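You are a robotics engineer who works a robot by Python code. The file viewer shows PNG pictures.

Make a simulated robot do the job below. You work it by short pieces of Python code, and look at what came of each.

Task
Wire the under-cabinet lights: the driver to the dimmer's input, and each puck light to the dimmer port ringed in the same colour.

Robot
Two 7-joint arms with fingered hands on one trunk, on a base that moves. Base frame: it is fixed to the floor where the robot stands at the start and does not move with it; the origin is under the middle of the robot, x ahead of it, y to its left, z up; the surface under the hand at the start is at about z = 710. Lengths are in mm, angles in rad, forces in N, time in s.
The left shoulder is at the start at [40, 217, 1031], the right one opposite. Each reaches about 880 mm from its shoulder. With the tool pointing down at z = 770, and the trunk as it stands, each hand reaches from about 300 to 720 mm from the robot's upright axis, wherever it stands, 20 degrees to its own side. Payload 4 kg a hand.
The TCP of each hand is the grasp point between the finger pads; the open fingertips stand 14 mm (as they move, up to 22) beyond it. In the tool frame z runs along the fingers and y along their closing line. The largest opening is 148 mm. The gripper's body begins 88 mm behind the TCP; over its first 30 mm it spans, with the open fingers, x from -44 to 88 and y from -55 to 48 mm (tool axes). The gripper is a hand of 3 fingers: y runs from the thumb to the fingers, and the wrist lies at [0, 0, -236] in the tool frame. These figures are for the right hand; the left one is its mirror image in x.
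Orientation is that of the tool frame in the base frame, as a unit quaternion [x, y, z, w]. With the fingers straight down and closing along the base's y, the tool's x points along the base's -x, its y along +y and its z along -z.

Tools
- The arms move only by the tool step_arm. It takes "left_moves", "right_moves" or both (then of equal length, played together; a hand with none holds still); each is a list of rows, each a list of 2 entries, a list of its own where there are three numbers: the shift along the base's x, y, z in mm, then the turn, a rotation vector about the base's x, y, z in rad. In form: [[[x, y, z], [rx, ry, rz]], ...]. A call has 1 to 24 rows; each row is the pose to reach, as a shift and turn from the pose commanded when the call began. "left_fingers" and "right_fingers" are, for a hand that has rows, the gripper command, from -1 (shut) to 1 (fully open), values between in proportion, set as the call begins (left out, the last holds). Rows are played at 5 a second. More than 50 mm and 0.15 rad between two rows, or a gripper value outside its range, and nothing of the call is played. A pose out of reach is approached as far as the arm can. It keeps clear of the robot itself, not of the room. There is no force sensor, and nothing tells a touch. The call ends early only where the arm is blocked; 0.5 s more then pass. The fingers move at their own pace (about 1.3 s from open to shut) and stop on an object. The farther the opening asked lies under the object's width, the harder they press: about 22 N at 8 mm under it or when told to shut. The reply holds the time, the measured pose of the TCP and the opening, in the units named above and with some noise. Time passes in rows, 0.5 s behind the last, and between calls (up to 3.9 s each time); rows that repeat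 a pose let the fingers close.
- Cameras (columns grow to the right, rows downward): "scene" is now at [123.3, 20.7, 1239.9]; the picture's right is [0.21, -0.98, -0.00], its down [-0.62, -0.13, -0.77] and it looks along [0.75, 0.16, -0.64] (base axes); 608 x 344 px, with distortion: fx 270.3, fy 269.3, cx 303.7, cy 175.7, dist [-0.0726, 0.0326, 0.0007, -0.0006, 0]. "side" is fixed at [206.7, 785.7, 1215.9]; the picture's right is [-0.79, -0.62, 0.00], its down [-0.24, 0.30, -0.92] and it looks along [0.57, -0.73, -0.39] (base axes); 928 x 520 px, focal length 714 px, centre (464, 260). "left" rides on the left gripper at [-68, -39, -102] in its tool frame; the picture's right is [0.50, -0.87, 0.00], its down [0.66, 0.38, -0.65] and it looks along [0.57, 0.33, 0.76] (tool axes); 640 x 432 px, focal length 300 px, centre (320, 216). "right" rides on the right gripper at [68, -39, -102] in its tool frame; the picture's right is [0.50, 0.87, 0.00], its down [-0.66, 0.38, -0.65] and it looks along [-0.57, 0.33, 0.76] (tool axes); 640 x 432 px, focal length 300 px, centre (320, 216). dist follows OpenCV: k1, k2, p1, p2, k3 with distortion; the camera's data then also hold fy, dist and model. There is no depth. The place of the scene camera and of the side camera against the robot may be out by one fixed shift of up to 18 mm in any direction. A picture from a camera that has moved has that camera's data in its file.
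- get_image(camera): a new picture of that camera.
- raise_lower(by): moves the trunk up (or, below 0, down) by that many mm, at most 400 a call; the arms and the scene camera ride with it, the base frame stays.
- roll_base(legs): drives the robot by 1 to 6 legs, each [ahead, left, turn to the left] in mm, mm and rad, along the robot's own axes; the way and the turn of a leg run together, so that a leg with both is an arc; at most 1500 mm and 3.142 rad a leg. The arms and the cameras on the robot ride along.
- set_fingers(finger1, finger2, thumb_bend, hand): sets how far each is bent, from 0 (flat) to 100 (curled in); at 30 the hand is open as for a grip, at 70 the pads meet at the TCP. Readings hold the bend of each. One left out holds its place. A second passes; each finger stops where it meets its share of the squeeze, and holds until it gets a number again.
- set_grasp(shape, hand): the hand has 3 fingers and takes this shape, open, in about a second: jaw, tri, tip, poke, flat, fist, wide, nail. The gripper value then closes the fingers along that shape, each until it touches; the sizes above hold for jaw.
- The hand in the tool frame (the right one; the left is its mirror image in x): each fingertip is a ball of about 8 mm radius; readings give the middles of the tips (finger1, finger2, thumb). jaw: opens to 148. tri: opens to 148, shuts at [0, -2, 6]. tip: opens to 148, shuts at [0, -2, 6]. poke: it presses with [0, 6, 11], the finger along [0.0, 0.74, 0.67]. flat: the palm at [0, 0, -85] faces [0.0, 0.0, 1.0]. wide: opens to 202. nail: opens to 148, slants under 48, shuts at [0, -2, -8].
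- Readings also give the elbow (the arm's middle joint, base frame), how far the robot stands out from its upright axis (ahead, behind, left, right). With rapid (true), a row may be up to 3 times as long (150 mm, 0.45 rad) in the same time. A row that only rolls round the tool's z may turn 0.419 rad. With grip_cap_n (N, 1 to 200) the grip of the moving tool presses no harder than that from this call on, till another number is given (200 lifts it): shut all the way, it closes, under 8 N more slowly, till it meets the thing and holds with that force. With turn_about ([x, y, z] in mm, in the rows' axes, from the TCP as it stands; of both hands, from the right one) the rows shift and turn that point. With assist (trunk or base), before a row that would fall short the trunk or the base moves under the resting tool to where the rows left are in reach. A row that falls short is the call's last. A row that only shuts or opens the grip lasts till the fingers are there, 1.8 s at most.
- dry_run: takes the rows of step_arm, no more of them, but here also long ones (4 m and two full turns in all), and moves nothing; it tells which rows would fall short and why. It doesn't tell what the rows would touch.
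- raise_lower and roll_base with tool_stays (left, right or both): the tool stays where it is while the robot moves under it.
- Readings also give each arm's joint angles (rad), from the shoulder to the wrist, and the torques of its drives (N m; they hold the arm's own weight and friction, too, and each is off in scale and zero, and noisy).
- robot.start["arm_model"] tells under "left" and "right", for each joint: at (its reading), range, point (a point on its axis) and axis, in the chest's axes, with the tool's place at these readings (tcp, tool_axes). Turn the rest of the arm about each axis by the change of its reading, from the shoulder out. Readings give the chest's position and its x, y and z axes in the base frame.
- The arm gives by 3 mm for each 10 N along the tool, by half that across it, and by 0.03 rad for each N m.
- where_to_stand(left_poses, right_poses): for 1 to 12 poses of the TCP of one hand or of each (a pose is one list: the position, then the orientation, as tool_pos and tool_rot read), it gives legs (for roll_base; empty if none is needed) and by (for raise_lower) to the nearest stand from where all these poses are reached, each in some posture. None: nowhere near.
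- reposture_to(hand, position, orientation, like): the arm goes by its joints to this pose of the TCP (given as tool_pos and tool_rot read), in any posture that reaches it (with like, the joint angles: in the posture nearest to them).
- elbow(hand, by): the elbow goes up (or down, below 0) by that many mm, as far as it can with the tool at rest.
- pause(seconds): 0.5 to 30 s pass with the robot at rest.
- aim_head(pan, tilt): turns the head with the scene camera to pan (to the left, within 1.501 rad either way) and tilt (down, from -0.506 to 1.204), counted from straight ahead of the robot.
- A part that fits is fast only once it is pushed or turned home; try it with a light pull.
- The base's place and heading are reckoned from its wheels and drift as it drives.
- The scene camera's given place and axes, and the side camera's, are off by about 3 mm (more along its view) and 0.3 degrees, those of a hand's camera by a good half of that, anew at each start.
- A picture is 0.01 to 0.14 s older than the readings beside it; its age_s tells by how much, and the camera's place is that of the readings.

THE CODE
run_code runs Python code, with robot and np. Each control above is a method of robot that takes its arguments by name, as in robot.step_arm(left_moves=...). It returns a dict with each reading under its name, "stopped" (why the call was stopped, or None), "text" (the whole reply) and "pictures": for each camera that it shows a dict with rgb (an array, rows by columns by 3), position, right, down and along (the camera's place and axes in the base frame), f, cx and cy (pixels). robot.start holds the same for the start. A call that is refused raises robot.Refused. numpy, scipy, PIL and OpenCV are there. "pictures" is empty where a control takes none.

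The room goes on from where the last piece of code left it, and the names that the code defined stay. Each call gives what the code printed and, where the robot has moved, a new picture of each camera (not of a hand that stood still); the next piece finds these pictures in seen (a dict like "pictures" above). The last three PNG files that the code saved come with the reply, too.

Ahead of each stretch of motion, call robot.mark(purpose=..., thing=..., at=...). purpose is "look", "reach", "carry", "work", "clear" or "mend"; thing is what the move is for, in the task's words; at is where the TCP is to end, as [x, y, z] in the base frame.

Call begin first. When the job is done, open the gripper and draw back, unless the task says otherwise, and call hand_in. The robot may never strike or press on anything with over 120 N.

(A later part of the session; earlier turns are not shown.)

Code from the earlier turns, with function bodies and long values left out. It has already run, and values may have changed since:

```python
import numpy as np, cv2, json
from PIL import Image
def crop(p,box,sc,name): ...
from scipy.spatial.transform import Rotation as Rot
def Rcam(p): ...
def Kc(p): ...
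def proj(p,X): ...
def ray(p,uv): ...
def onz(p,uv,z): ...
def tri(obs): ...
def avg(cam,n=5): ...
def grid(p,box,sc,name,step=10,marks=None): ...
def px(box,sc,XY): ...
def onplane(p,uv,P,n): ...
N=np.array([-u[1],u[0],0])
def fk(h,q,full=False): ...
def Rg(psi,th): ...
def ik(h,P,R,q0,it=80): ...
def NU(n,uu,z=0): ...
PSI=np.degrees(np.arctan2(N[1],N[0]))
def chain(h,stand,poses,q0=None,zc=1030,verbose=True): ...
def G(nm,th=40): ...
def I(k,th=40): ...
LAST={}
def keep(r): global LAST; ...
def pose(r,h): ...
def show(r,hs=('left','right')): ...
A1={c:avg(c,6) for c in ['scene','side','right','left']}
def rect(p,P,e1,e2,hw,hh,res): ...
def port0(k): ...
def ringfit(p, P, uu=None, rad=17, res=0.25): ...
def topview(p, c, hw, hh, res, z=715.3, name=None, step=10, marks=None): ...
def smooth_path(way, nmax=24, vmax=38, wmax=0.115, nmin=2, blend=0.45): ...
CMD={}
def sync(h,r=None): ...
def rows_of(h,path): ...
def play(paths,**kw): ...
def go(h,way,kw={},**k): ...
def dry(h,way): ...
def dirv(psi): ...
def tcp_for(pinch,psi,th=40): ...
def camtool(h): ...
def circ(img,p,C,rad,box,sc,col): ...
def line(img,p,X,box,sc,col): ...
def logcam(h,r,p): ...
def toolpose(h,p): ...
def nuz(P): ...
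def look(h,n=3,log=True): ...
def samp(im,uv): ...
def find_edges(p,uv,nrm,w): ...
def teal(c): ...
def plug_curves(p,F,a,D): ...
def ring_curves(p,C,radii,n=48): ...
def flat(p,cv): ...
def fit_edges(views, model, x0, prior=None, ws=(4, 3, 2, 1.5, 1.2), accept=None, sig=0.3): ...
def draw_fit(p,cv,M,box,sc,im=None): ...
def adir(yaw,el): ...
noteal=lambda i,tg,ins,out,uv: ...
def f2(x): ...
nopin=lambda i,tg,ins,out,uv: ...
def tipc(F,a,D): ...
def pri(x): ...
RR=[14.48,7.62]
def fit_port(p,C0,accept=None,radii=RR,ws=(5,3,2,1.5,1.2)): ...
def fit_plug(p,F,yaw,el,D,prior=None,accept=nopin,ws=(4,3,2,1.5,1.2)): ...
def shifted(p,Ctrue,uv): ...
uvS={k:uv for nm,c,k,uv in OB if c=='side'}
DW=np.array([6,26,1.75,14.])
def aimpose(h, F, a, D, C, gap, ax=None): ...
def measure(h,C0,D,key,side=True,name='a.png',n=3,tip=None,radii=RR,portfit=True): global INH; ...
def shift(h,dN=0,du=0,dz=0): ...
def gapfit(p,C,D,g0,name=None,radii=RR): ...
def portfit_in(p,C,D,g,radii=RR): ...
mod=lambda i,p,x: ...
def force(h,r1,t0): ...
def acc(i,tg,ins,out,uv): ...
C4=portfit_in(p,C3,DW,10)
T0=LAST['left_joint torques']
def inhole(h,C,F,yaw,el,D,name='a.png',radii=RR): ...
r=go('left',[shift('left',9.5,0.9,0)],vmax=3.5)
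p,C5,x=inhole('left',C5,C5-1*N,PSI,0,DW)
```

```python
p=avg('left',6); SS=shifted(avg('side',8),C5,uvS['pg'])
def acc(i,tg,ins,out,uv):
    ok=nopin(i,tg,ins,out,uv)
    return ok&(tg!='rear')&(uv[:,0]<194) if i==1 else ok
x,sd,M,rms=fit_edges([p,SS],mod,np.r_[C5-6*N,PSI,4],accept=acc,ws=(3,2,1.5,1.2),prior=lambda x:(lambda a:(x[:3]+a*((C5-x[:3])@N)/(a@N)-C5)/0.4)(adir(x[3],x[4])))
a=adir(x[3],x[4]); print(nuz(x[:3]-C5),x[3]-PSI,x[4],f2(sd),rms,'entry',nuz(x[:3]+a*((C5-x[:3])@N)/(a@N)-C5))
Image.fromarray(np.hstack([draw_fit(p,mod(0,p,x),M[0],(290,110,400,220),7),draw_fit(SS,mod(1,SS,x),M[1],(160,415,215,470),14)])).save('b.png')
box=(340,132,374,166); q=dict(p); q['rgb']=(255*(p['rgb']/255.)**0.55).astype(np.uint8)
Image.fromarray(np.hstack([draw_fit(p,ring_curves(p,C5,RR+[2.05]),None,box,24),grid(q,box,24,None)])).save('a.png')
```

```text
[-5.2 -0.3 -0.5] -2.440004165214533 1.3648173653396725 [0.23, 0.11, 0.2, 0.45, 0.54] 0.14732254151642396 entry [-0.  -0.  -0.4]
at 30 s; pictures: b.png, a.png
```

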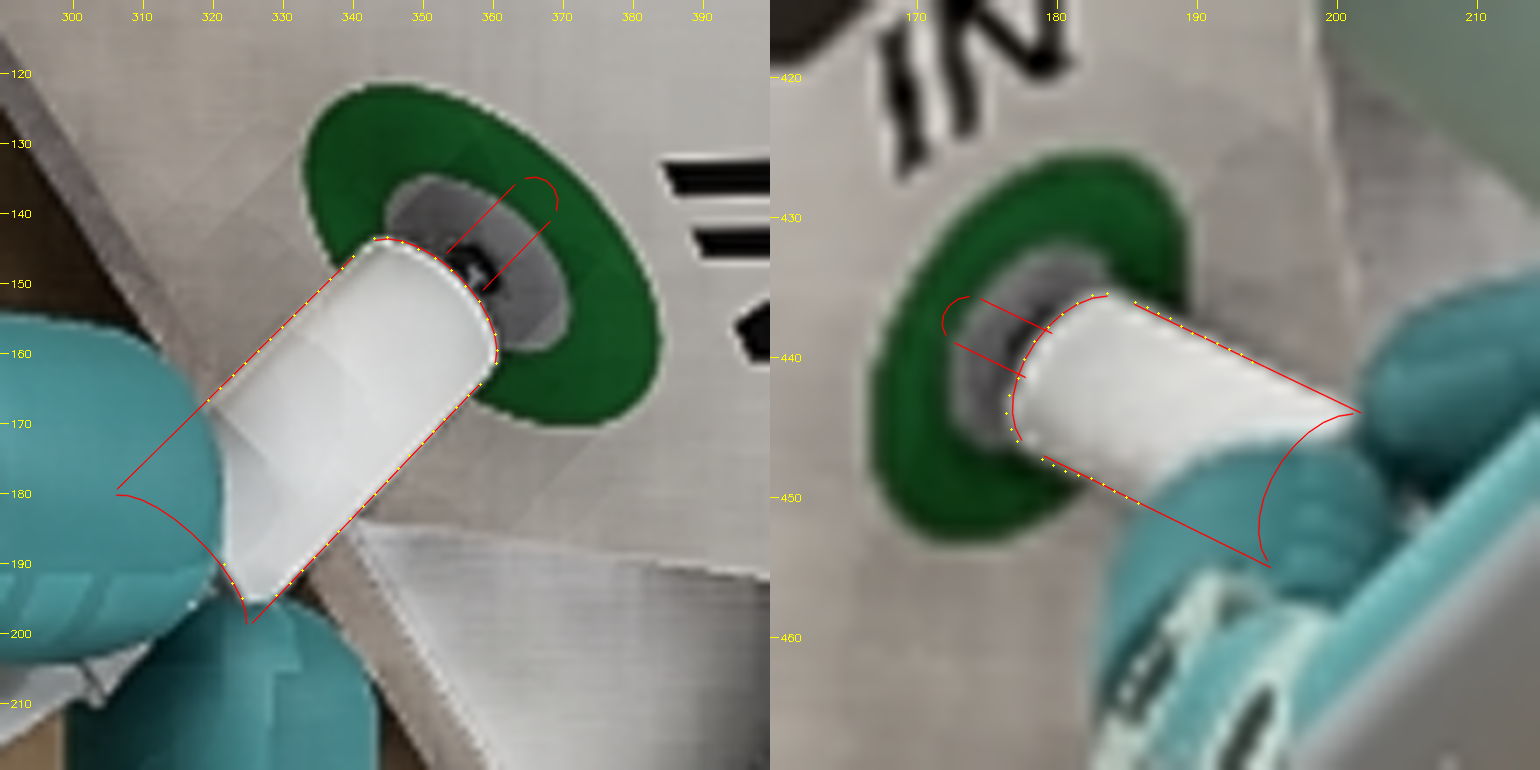

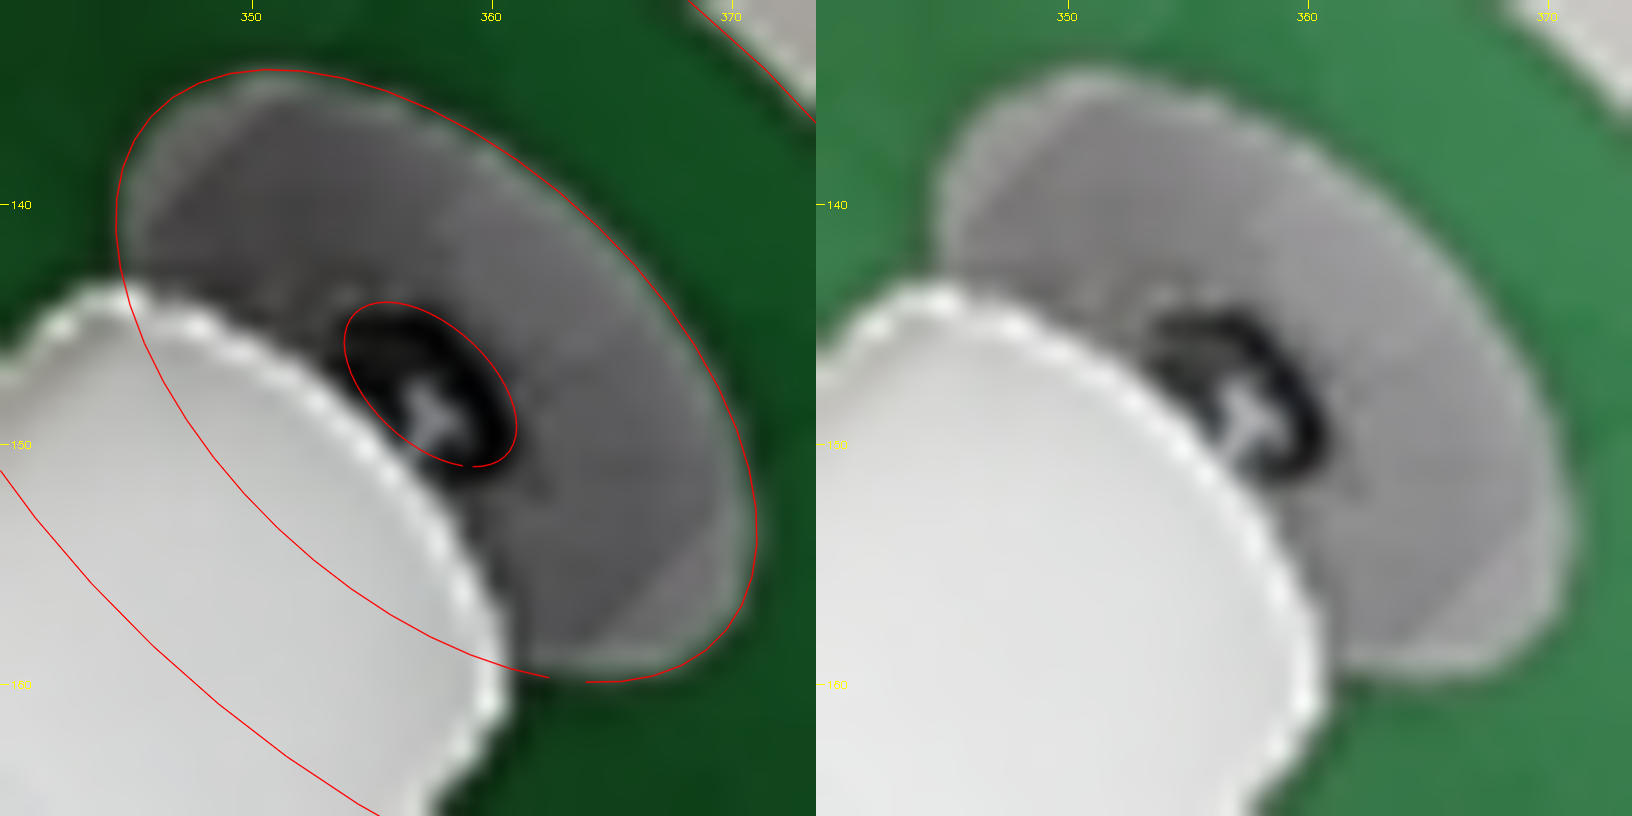

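```python
r=go('left',[shift('left',0,1.7,1.5)],vmax=1.5); show(r,['left']); print(force('left',r,T0))
def gapscan(p,C,D,gmax=15):
    # brightness along the near side of the plug's axis; last drop from bright to dark is the front rim
    g=np.arange(-1,gmax,0.1); v=[]
    for gi in g:
        cv=[c for c in plug_curves(p,C-gi*N,N,D) if c[0]=='front'][0]; v.append(samp(p['rgb'].astype(np.float32),proj(p,cv[1][3:9])[None]).mean())
    return g,np.array(v)
def inhole(h,C,g0,D,key=None,name='a.png',radii=RR,yaw=0,el=0,white=True,sideacc=None):
    p=look(h,4); Pt,Rt=toolpose(h,p); Cn=portfit_in(p,C,D,g0,radii)
    if white:
        g,v=gapscan(p,Cn,D,g0+7); i=np.argmax(v>v.min()+0.75*(v.max()-v.min())); g0=max(g[i]-0.3,0); print(' scan gap %.1f'%g0)
    vs=[p]
    if key: vs.append(shifted(avg('side',6),Cn,uvS[key]))
    md=lambda i,p,x:plug_curves(p,x[:3],adir(x[3],x[4]),D)
    def acc(i,tg,ins,out,uv):
        ok=nopin(i,tg,ins,out,uv)
        if white: ok&=ins.mean(1)>out.mean(1)-5
        return ok&(tg!='rear') if i==1 else ok
    x,sd,M,rms=fit_edges(vs,md,np.r_[Cn-g0*adir(PSI+yaw,el),PSI+yaw,el],accept=acc,ws=(3,2,1.5,1.2),prior=lambda x:(lambda a:np.r_[(x[:3]+a*((Cn-x[:3])@N)/(a@N)-Cn)/0.3,(x[3]-PSI-yaw)/4,(x[4]-el)/4])(adir(x[3],x[4])))
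    a=adir(x[3],x[4]); tm=Pt+Rt@np.mean(LAST[h+'_fingertips'][:2],0)
    print(' face-port',f2(nuz(x[:3]-Cn)),'yaw %.1f el %.1f'%(x[3]-PSI,x[4]),f2(sd),'rms %.2f'%rms,'| tips rel rim',nuz(tm-(x[:3]-D[1]*a)))
    c=proj(p,x[:3]-12*a).round().astype(int); box=(c[0]-60,c[1]-60,c[0]+60,c[1]+60)
    ims=[draw_fit(p,md(0,p,x),M[0],box,6)]
    if key:
        c=proj(vs[1],x[:3]-12*a).round().astype(int); b2=(c[0]-24,c[1]-24,c[0]+24,c[1]+24); ims.append(draw_fit(vs[1],md(1,vs[1],x),M[1],b2,15))
    else: ims.append(grid(p,box,6,None))
    Image.fromarray(np.hstack(ims)).save(name)
    return p,Cn,x
p,C5,x=inhole('left',C5,3,DW,'pg')
```

```text
left at [781.6 478.9 768.7] NUz [ 854.9 -330.6  768.7] err NUz [-7.1 -4.4 -0.6] rot mrad [-6.7 13.8 -1.3] t 31.1
t 31.1 stopped None
left [781.6, 478.9, 768.7] [0.712, -0.583, 0.25, -0.302] w 67.5 bend [70.0, 70.0, 36.0] 
   tips [[-7.9, 5.4, 2.7], [8.1, 5.7, 3.1], [0.4, -76.0, 5.2]] 
   q [1.141, 0.902, -1.19, 1.463, -2.595, 1.052, 0.41] elbow [341.7, 505.9, 939.5]
(array([19.1,  1.7, -1.9]), array([ 1.3, -0.8, -0.4, -0.2, -0.1,  0.2, -0. ]))
left tcp(cam) [ 855.7 -329.1  769.8] err [-6.3 -2.9  0.5] rot mrad NUz [ -2.6 -13.5  -1.2] pinch [ 854.2 -329.1  759.6]
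 port [ 888.7 -330.   764.6] [0.17, 0.1, 0.18] rms 0.17
 scan gap 4.9
 face-port [-5.05, -0.3, -0.1] yaw -1.9 el 0.6 [0.2, 0.09, 0.17, 0.41, 0.45] rms 0.13 | tips rel rim [-3.8  2.1 -0.4]
at 31 s; pictures: scene, side, a.png
```

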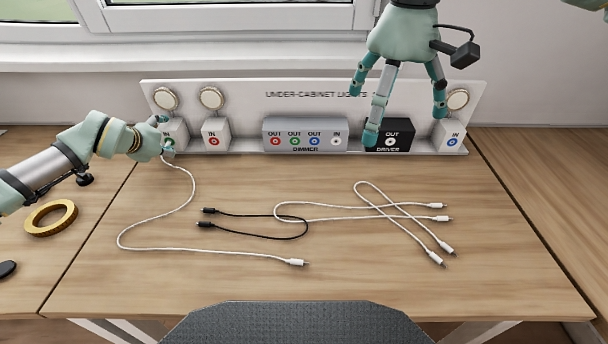

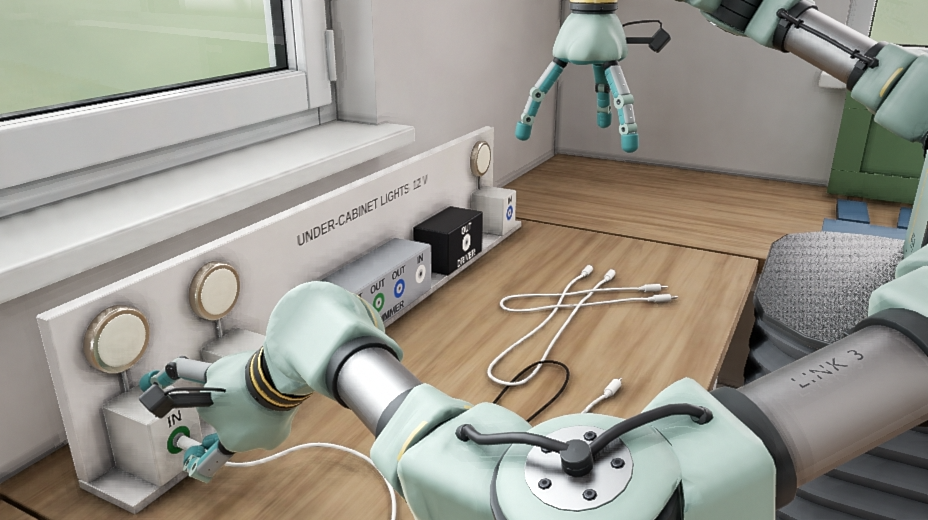

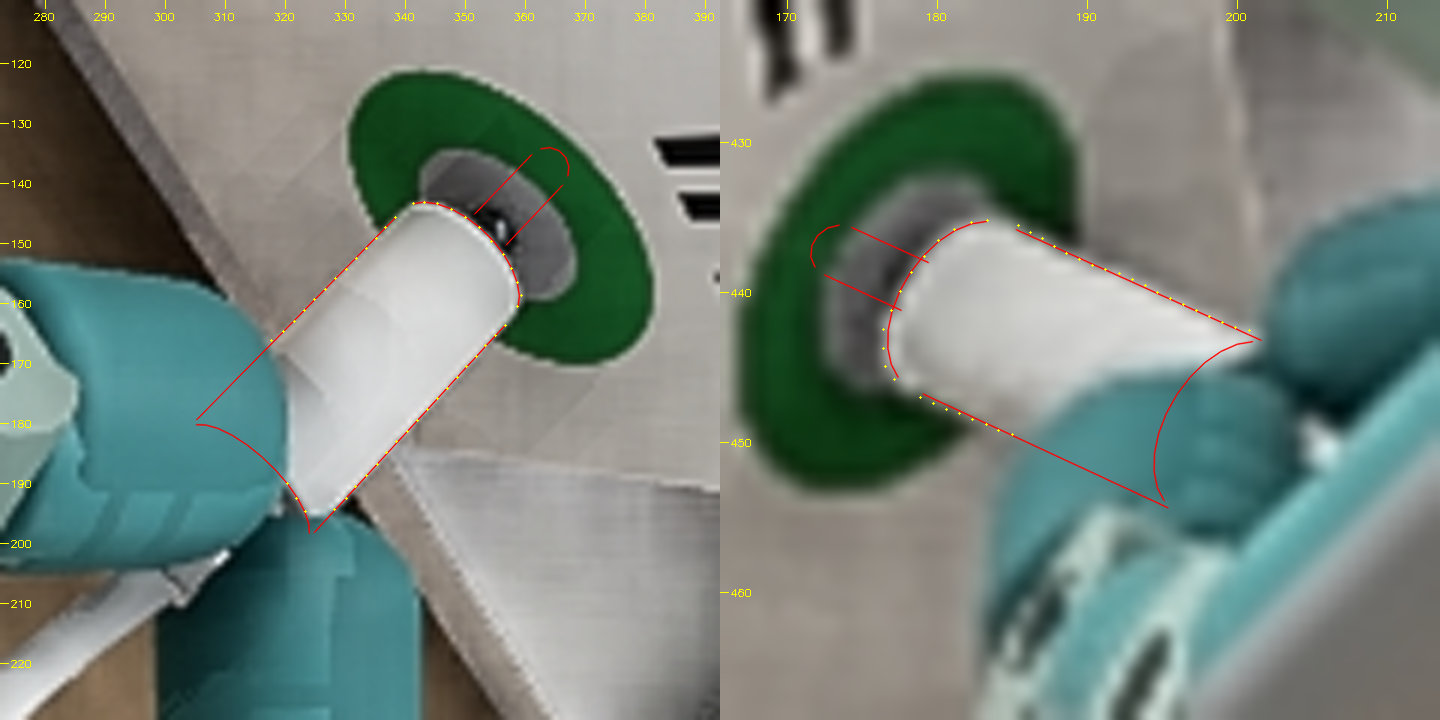

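```python
P0,R0=CMD['left']
path=[]
for k,an in enumerate(np.linspace(0,2*np.pi,9)):
    path.append((P0+NU(k*0.2,0.8+2.2*np.cos(an),2.2*np.sin(an)),R0))
path.append((P0+NU(1.8,0.8,0),R0))
r=play({'left':path}); show(r,['left']); print(force('left',r,T0))
p,C5,x=inhole('left',C5,3,DW,'pg')
```

```text
left at [785.3 477.8 768.7] NUz [ 858.4 -328.9  768.7] err NUz [-5.4 -3.4 -0.6] rot mrad [-3.5  9.1  3.1] t 33.5
t 33.5 stopped None
left [785.3, 477.8, 768.7] [0.712, -0.581, 0.25, -0.305] w 66.1 bend [71.0, 71.0, 36.0] 
   tips [[-7.6, 4.4, 2.9], [8.1, 5.1, 1.8], [0.4, -76.0, 5.2]] 
   q [1.14, 0.894, -1.187, 1.456, -2.608, 1.051, 0.417] elbow [342.5, 503.7, 938.9]
(array([14.5,  1.7, -1.1]), array([ 1. , -0.3, -0.2, -0.5,  0.1,  0.1, -0.1]))
left tcp(cam) [ 858.8 -328.9  768.6] err [-5.  -3.5 -0.7] rot mrad NUz [-2.3 -8.5  2.7] pinch [ 857.3 -328.9  758.4]
 port [ 888.4 -330.7  763.8] [0.16, 0.09, 0.18] rms 0.15
 scan gap 5.4
 face-port [-4.03, -0.07, 0.1] yaw -0.0 el 1.1 [0.24, 0.11, 0.19, 1.01, 1.36] rms 0.19 | tips rel rim [-1.2  2.1  0.1]
at 33 s; pictures: scene, left, side, a.png
```

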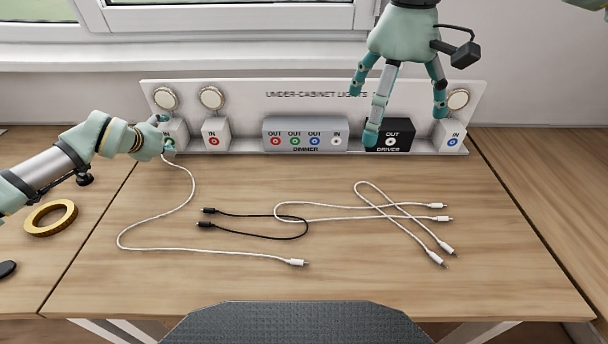

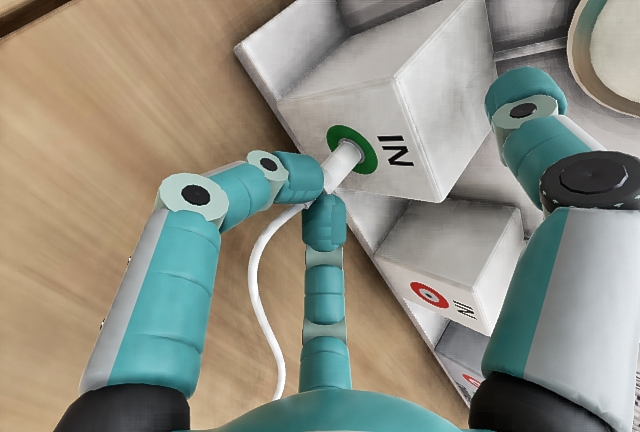

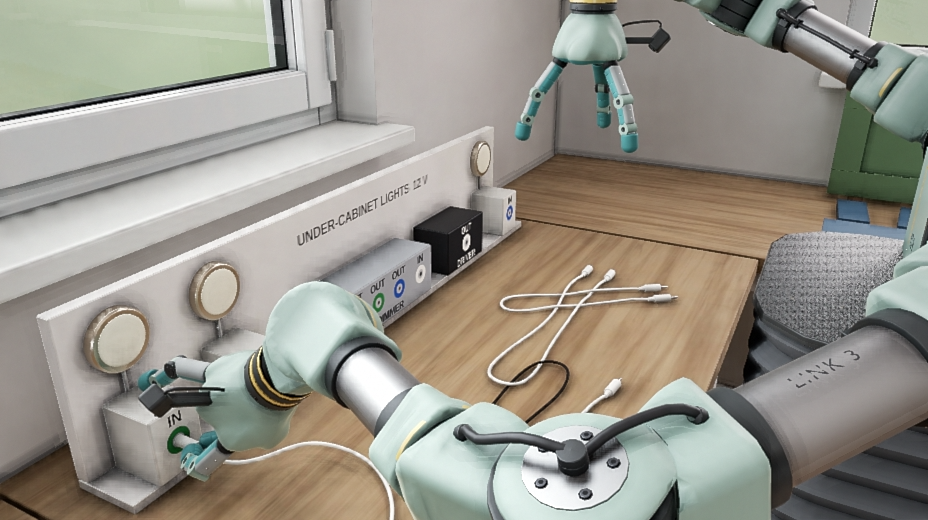

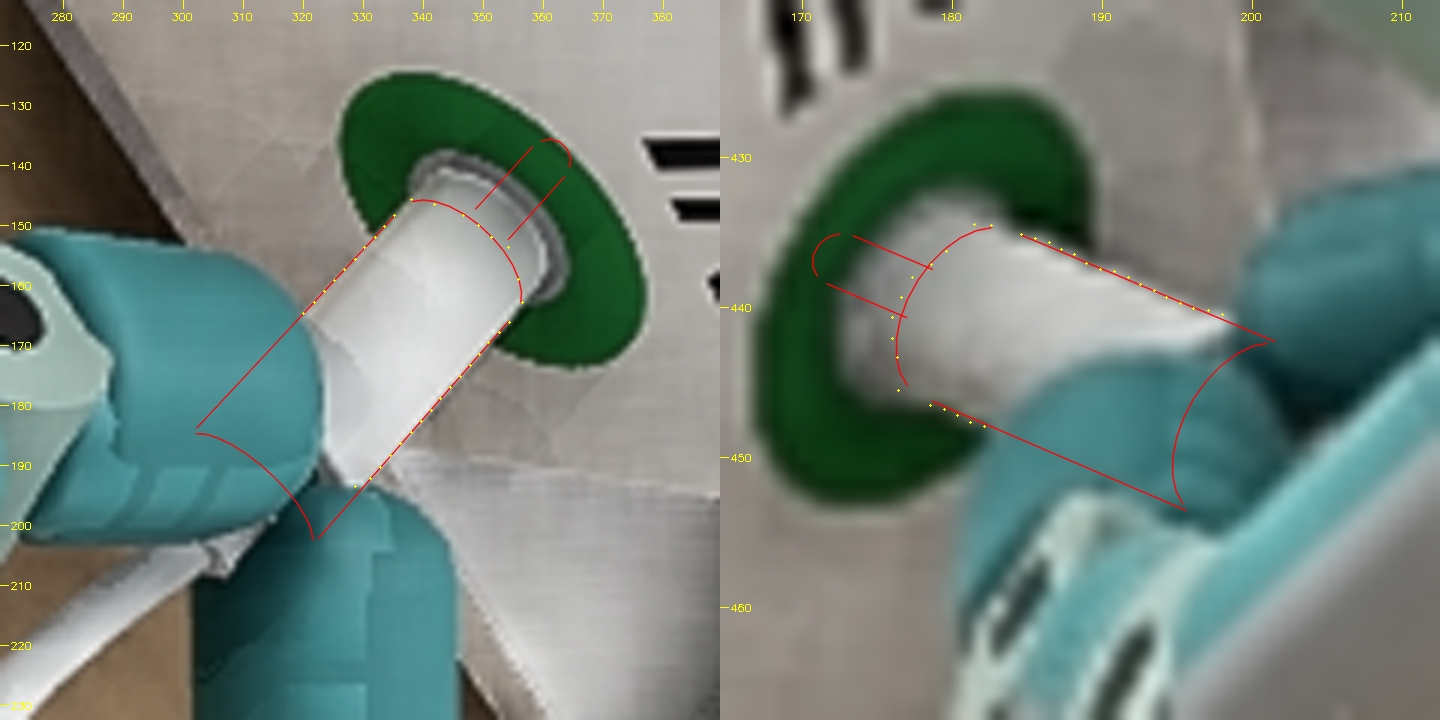

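```python
p,C5,x=inhole('left',C5,0.3,DW,'pg',white=False)
g,v=gapscan(p,C5,DW,6); print(np.c_[g,v][::3].T)
```

```text
left tcp(cam) [ 858.7 -328.9  768.6] err [-5.1 -3.5 -0.7] rot mrad NUz [-2.3 -8.6  2.8] pinch [ 857.3 -328.9  758.4]
 port [ 888.4 -330.7  763.8] [0.17, 0.09, 0.18] rms 0.13
 face-port [-0.45, 0.02, -0.03] yaw -1.0 el -0.6 [0.19, 0.1, 0.18, 0.41, 0.42] rms 0.22 | tips rel rim [-4.7  2.5 -0.6]
[[ -1.   -0.7  -0.4  -0.1   0.2   0.5   0.8   1.1   1.4   1.7   2.    2.3   2.6   2.9   3.2   3.5   3.8   4.1   4.4   4.7   5.    5.3   5.6   5.9]
 [ 87.  103.5  95.5  86.   94.9 127.3 149.  140.7 130.  131.9 138.5 144.1 148.8 153.9 158.6 162.8 166.4 170.3 174.2 178.1 181.  183.6 186.5 189. ]]
at 33 s; pictures: a.png
```

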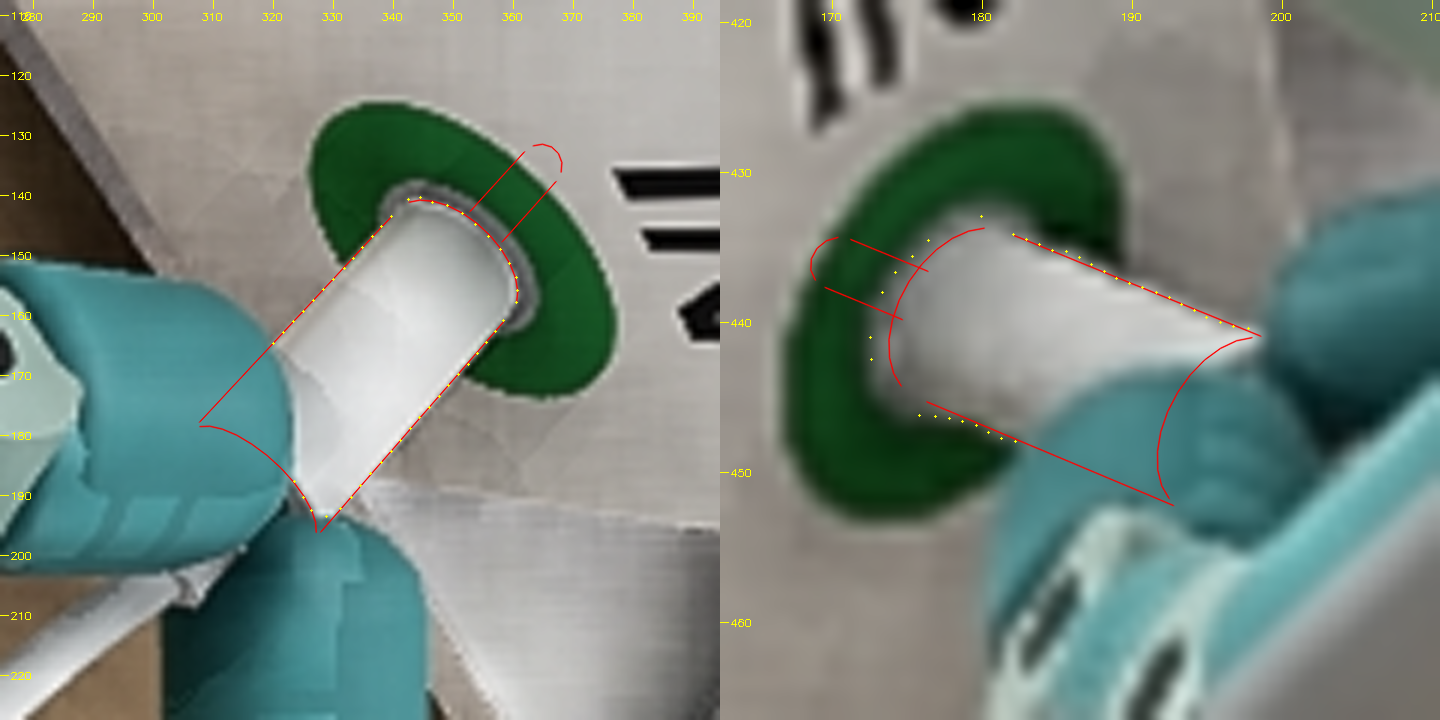

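```python
r=go('left',[shift('left',2.5,0.3,0)],vmax=2); show(r,['left']); print(force('left',r,T0))
p,C5,x=inhole('left',C5,0.3,DW,None,white=False)
g,v=gapscan(p,C5,DW,3); print(np.c_[g,v][::2].T)
```

```text
left at [785.3 477.6 769.3] NUz [ 858.4 -328.7  769.3] err NUz [-7.9 -3.5  0. ] rot mrad [-4.6  7.6  2.5] t 34.2
t 34.2 stopped None
left [785.3, 477.6, 769.3] [0.712, -0.581, 0.251, -0.305] w 67.0 bend [70.0, 70.0, 36.0] 
   tips [[-8.5, 5.5, 3.0], [8.1, 6.0, 3.3], [0.4, -76.0, 5.2]] 
   q [1.143, 0.892, -1.187, 1.449, -2.602, 1.051, 0.412] elbow [342.7, 504.2, 940.5]
(array([18.8,  1.9, -2.6]), array([ 1.5, -0.7, -0.3, -0.6,  0.1,  0.2, -0.1]))
left tcp(cam) [ 859.  -328.3  769.2] err [-7.3 -3.2 -0. ] rot mrad NUz [-2.3 -9.9  3.7] pinch [ 857.6 -328.3  759. ]
 port [ 888.1 -330.1  764. ] [0.17, 0.09, 0.18] rms 0.12
 face-port [-0.45, 0.08, -0.07] yaw -1.1 el -1.0 [0.23, 0.11, 0.22, 0.46, 0.48] rms 0.13 | tips rel rim [-4.3  2.1 -1.5]
[[ -1.   -0.8  -0.6  -0.4  -0.2  -0.    0.2   0.4   0.6   0.8   1.    1.2   1.4   1.6   1.8   2.    2.2   2.4   2.6   2.8]
 [ 85.7 103.3 105.2  96.7  88.3  85.7  92.8 111.5 133.9 146.1 142.9 134.  129.  129.3 132.4 135.9 138.9 141.7 144.8 148.3]]
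at 34 s; pictures: scene, side, a.png
```

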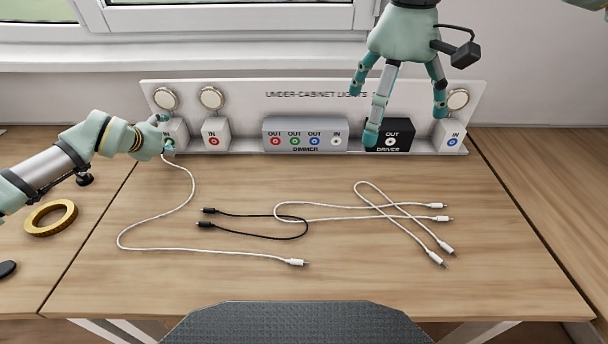

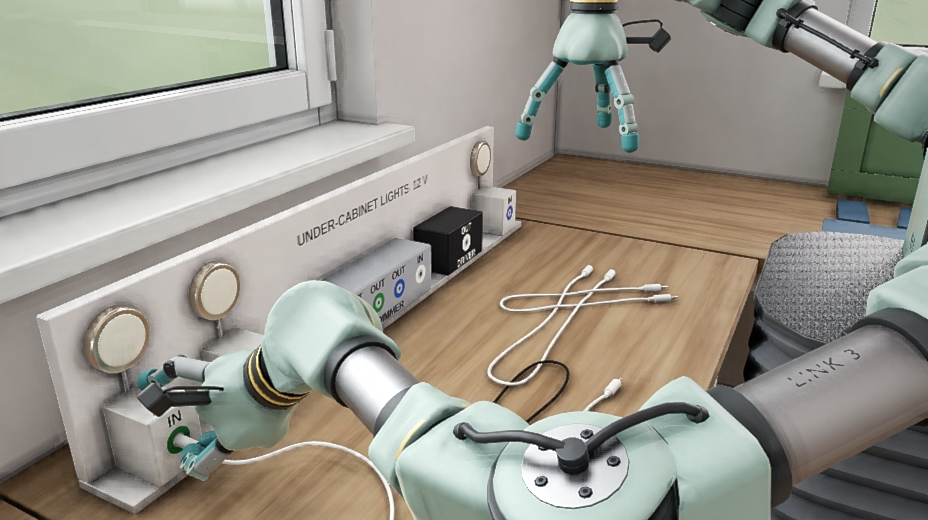

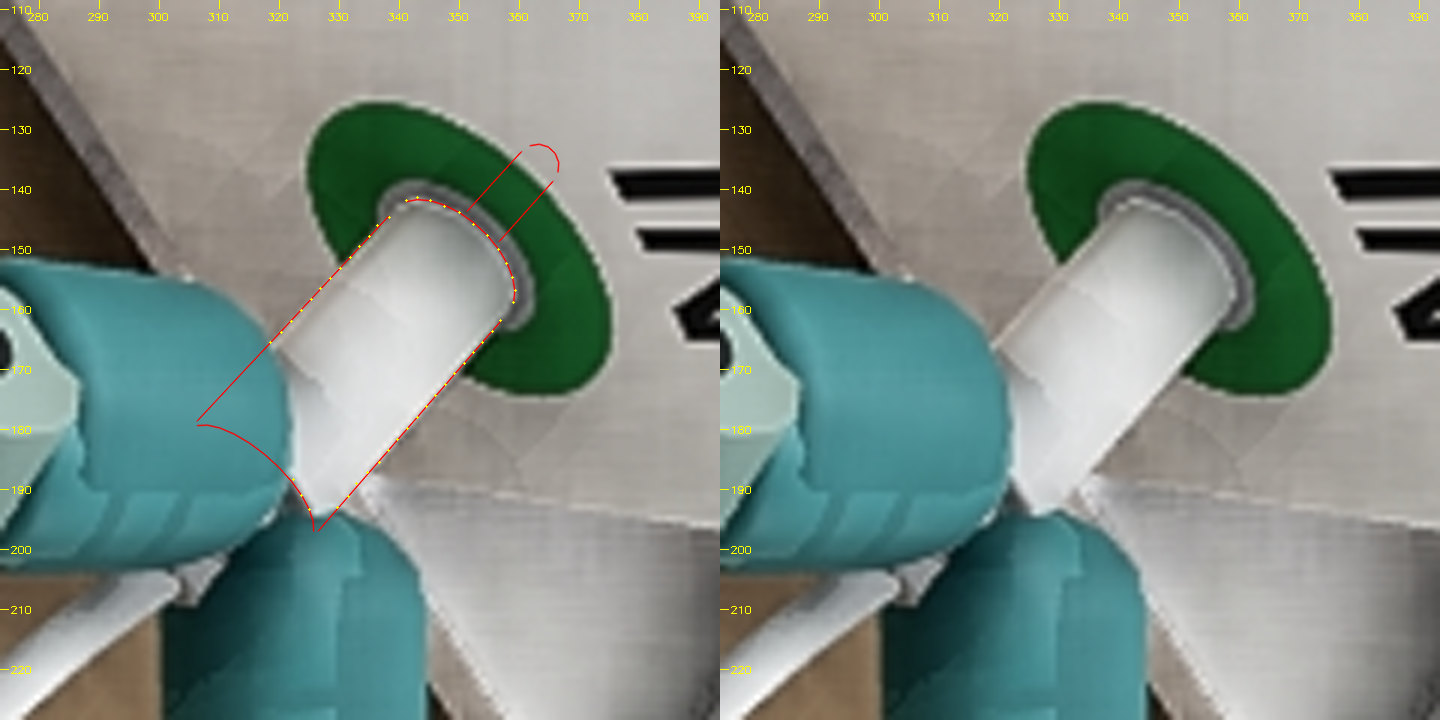

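```python
r=go('left',[shift('left',-10,-1.5,0)],vmax=5); show(r,['left']); print(force('left',r,T0))
p,C5,x=inhole('left',C5,0.3,DW,None,white=False)
```

```text
left at [783.4 476.6 767.8] NUz [ 856.3 -328.   767.8] err NUz [ 0.  -1.4 -1.5] rot mrad [-1.5  0.3  0.4] t 35.3
t 35.3 stopped None
left [783.4, 476.6, 767.8] [0.71, -0.581, 0.253, -0.308] w 64.2 bend [71.0, 71.0, 36.0] 
   tips [[-9.5, 1.9, 3.0], [7.8, 2.8, 2.8], [0.4, -76.0, 5.2]] 
   q [1.131, 0.908, -1.182, 1.482, -2.618, 1.049, 0.429] elbow [337.2, 504.9, 937.1]
(array([2.1, 1.6, 0.4]), array([ 0.3, -0.1, -0.1, -0.1,  0. ,  0. , -0. ]))
left tcp(cam) [ 856.7 -327.7  769.8] err [ 0.4 -1.   0.6] rot mrad NUz [-0.7 -1.   0.4] pinch [ 855.3 -327.6  759.6]
 port [ 888.2 -329.8  765.4] [0.17, 0.09, 0.18] rms 0.16
 face-port [-0.35, 0.13, 0.0] yaw -0.2 el -1.2 [0.24, 0.11, 0.22, 0.45, 0.48] rms 0.13 | tips rel rim [-4.7  1.2  0.2]
at 35 s; pictures: scene, side, a.png
```

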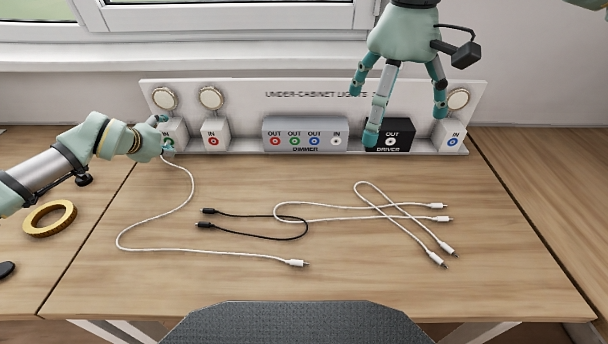

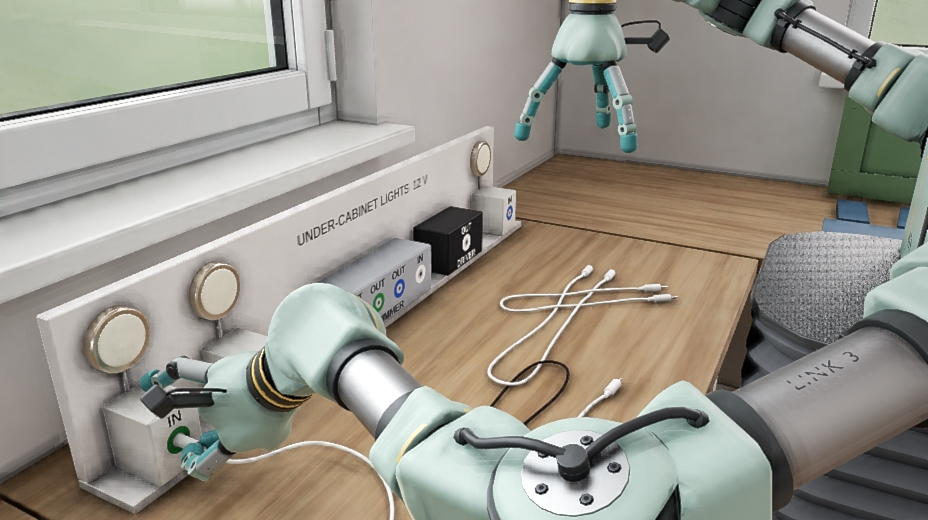

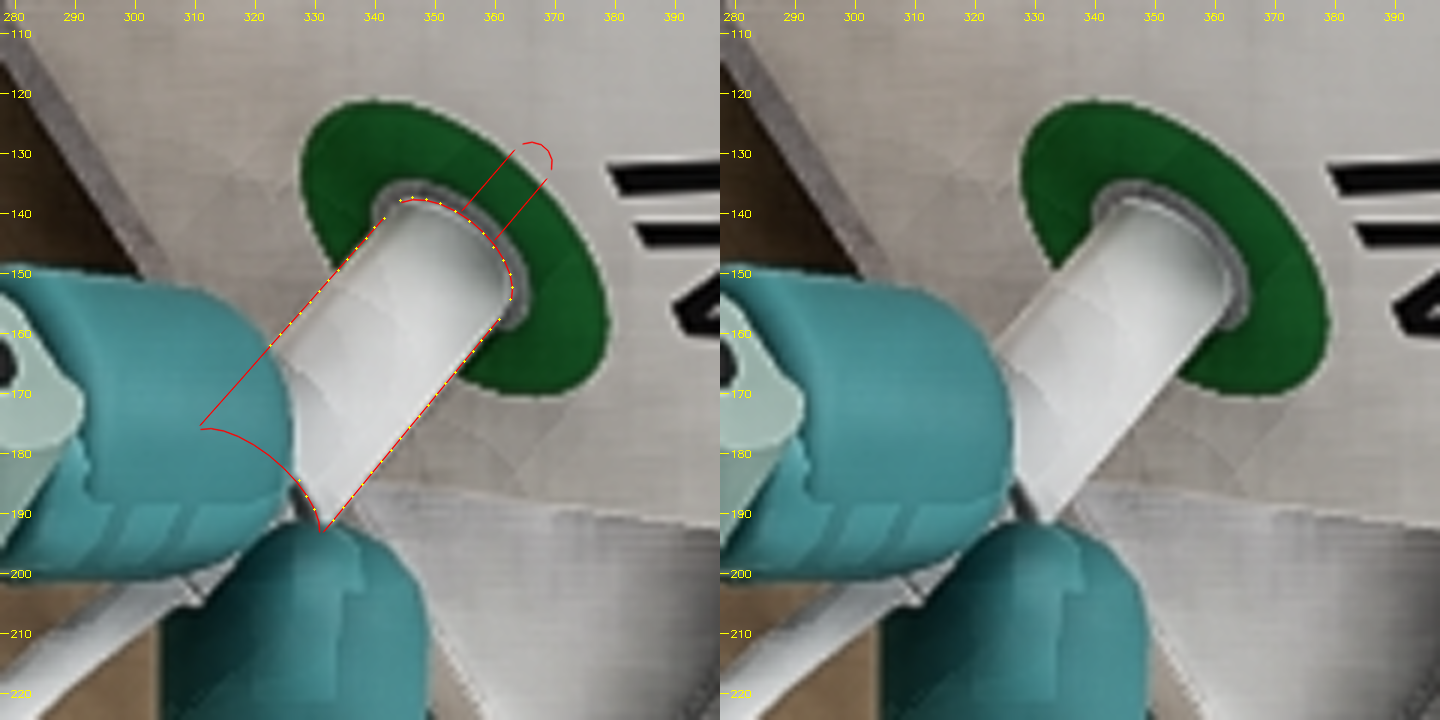

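```python
r=go('left',[shift('left',-4,0,0)],vmax=3); show(r,['left']); print(force('left',r,T0))
p,C5,x=inhole('left',C5,0.3,DW,None,white=False)
```

```text
left at [780.  476.6 770.3] NUz [ 853.  -328.7  770.3] err NUz [ 0.7 -2.   1. ] rot mrad [-0.8 -0.2 -0.7] t 36.4
t 36.4 stopped None
left [780.0, 476.6, 770.3] [0.709, -0.581, 0.253, -0.308] w 62.7 bend [72.0, 71.0, 36.0] 
   tips [[-7.0, 0.3, 2.0], [7.8, 1.4, 2.1], [0.4, -76.0, 5.2]] 
   q [1.127, 0.918, -1.178, 1.501, -2.625, 1.051, 0.44] elbow [336.4, 509.1, 940.2]
(array([-0.8,  1.5, -0.4]), array([ 1. , -0.4, -0.2, -0.5,  0.1,  0.1, -0.1]))
left tcp(cam) [ 853.6 -328.5  769.5] err [ 1.3 -1.8  0.3] rot mrad NUz [-2.7  1.3 -0.7] pinch [ 852.2 -328.5  759.3]
 port [ 888.2 -330.8  764.3] [0.17, 0.09, 0.18] rms 0.17
 face-port [-0.26, 0.27, -0.04] yaw -0.3 el -2.5 [0.25, 0.11, 0.22, 0.41, 0.41] rms 0.15 | tips rel rim [-7.5  2.5  2.1]
at 36 s; pictures: scene, left, side, a.png
```

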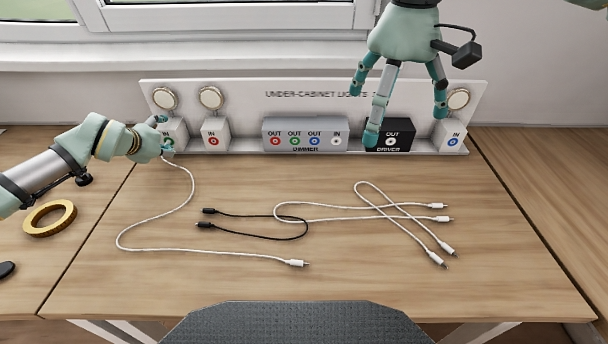

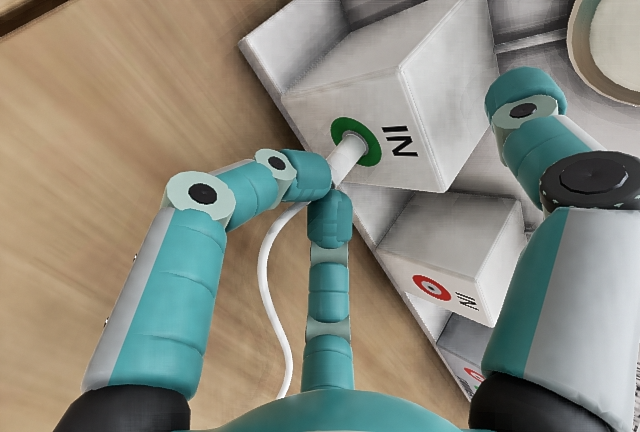

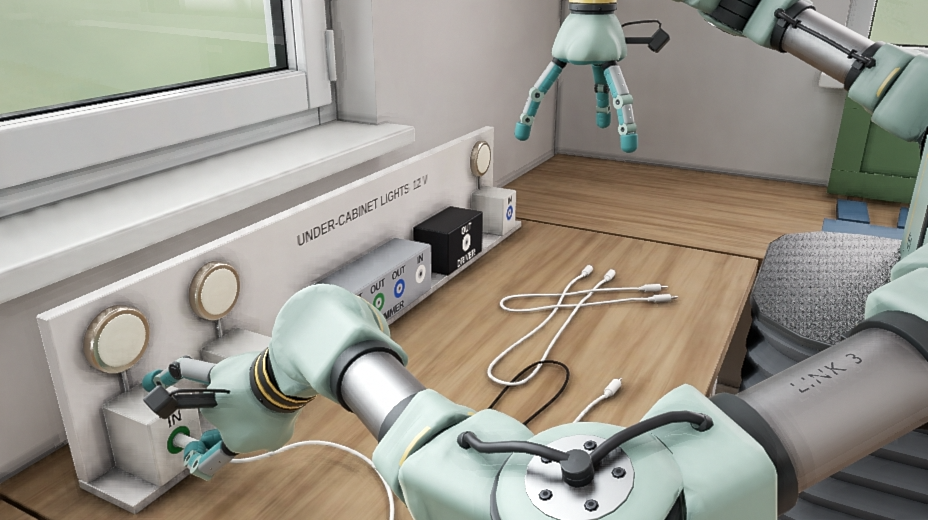

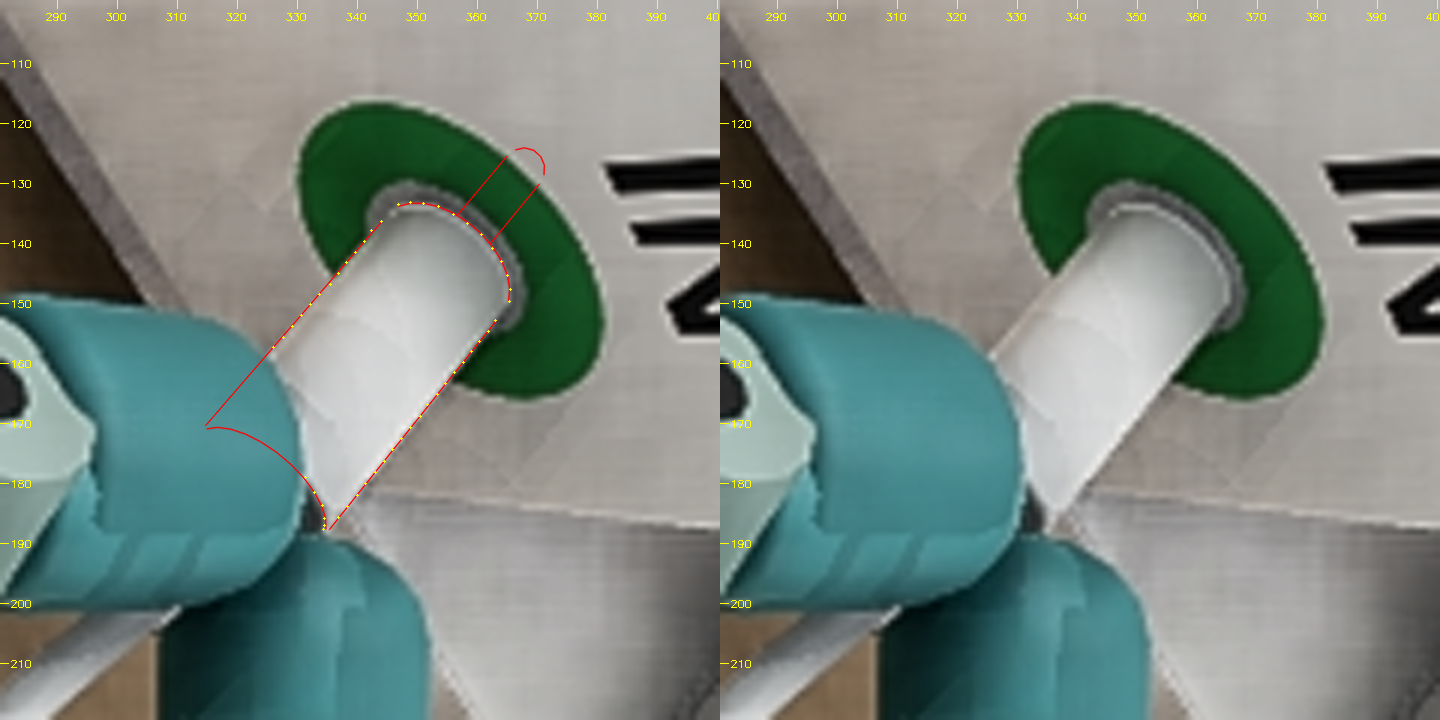

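```python
PORT={'pg':C5.copy()}
robot.mark(purpose='clear',thing="plug in the green puck's socket",at=NU(640,-230,1050).tolist())
r=keep(robot.set_fingers(finger1=63.5,finger2=63.5,hand='left'))
SC=avg('scene',4); SD=avg('side',4); RC=avg('right',3); logcam('right',LAST,RC)
Image.fromarray(np.hstack([topview(c,(650,-170),55,55,0.22,z=716) for c in (SC,RC,A1['left'])])).save('a.png')
def segdist(a,b,c,d):
    s=np.linspace(0,1,40)[:,None]; A=a+(b-a)*s; B=c+(d-c)*s; return np.linalg.norm(A[:,None]-B[None],axis=2).min()
def armpts(h,q):
    Rc=np.array(LAST['chest axes']).T; c=np.array(LAST['chest position']); P,R,pts,_=fk(h,q,True)
    return [Rc@pts[1]+c,Rc@pts[3]+c,Rc@pts[5]+c,Rc@P+c]
def ikw(h,P,R,q0=None):
    Rc=np.array(LAST['chest axes']).T; c=np.array(LAST['chest position']); q=np.array(LAST[h+'_joint angles'] if q0 is None else q0)
    Pc=Rc.T@(P-c); Rr=Rc.T@R; p,r_=fk(h,q); rv=Rot.from_matrix(Rr@r_.T).as_rotvec()
    for s in np.linspace(0,1,9)[1:]: q,e1,e2=ik(h,p+(Pc-p)*s,Rot.from_rotvec(rv*s).as_matrix()@r_,q,20)
    return q,e1,e2
for cand in [(NU(640,-230,1050),-50,25),(NU(700,-200,1060),-50,25),(NU(640,-250,1100),-60,40),(NU(480,-300,900),-70,30),(NU(700,-330,830),10,45)]:
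    q,e1,e2=ikw('left',cand[0],Rg(cand[1],cand[2])); pts=armpts('left',q)
    print(nuz(cand[0]),round(e1,1),[nuz(x) for x in pts[1:3]],[round(min(segdist(SD['position'],port0(k),pts[i],pts[i+1]) for i in range(3))) for k in ['dr','di','dv','pb']])
```

```text
[ 640. -230. 1050.] 0.0 [array([ 393.9, -460.7, 1127.3]), array([ 590.8, -316.6, 1263.6])] [133, 85, 64, 61]
[ 700. -200. 1060.] 0.0 [array([ 437.8, -417.2, 1148.5]), array([ 650.8, -286.6, 1273.6])] [145, 111, 86, 62]
[ 640. -250. 1100.] 0.0 [array([ 380.3, -473.4, 1113.2]), array([ 589.1, -392.7, 1280.6])] [124, 94, 71, 50]
[ 480. -300.  900.] 0.0 [array([ 213.8, -532.6, 1042.5]), array([ 460.3, -416.2, 1104.1])] [113, 76, 49, 25]
[ 700. -330.  830.] 0.0 [array([ 319.1, -510.4, 1001.7]), array([ 533.4, -331.1,  996.7])] [57, 50, 49, 65]
at 37 s; pictures: scene, left, side, a.png
```

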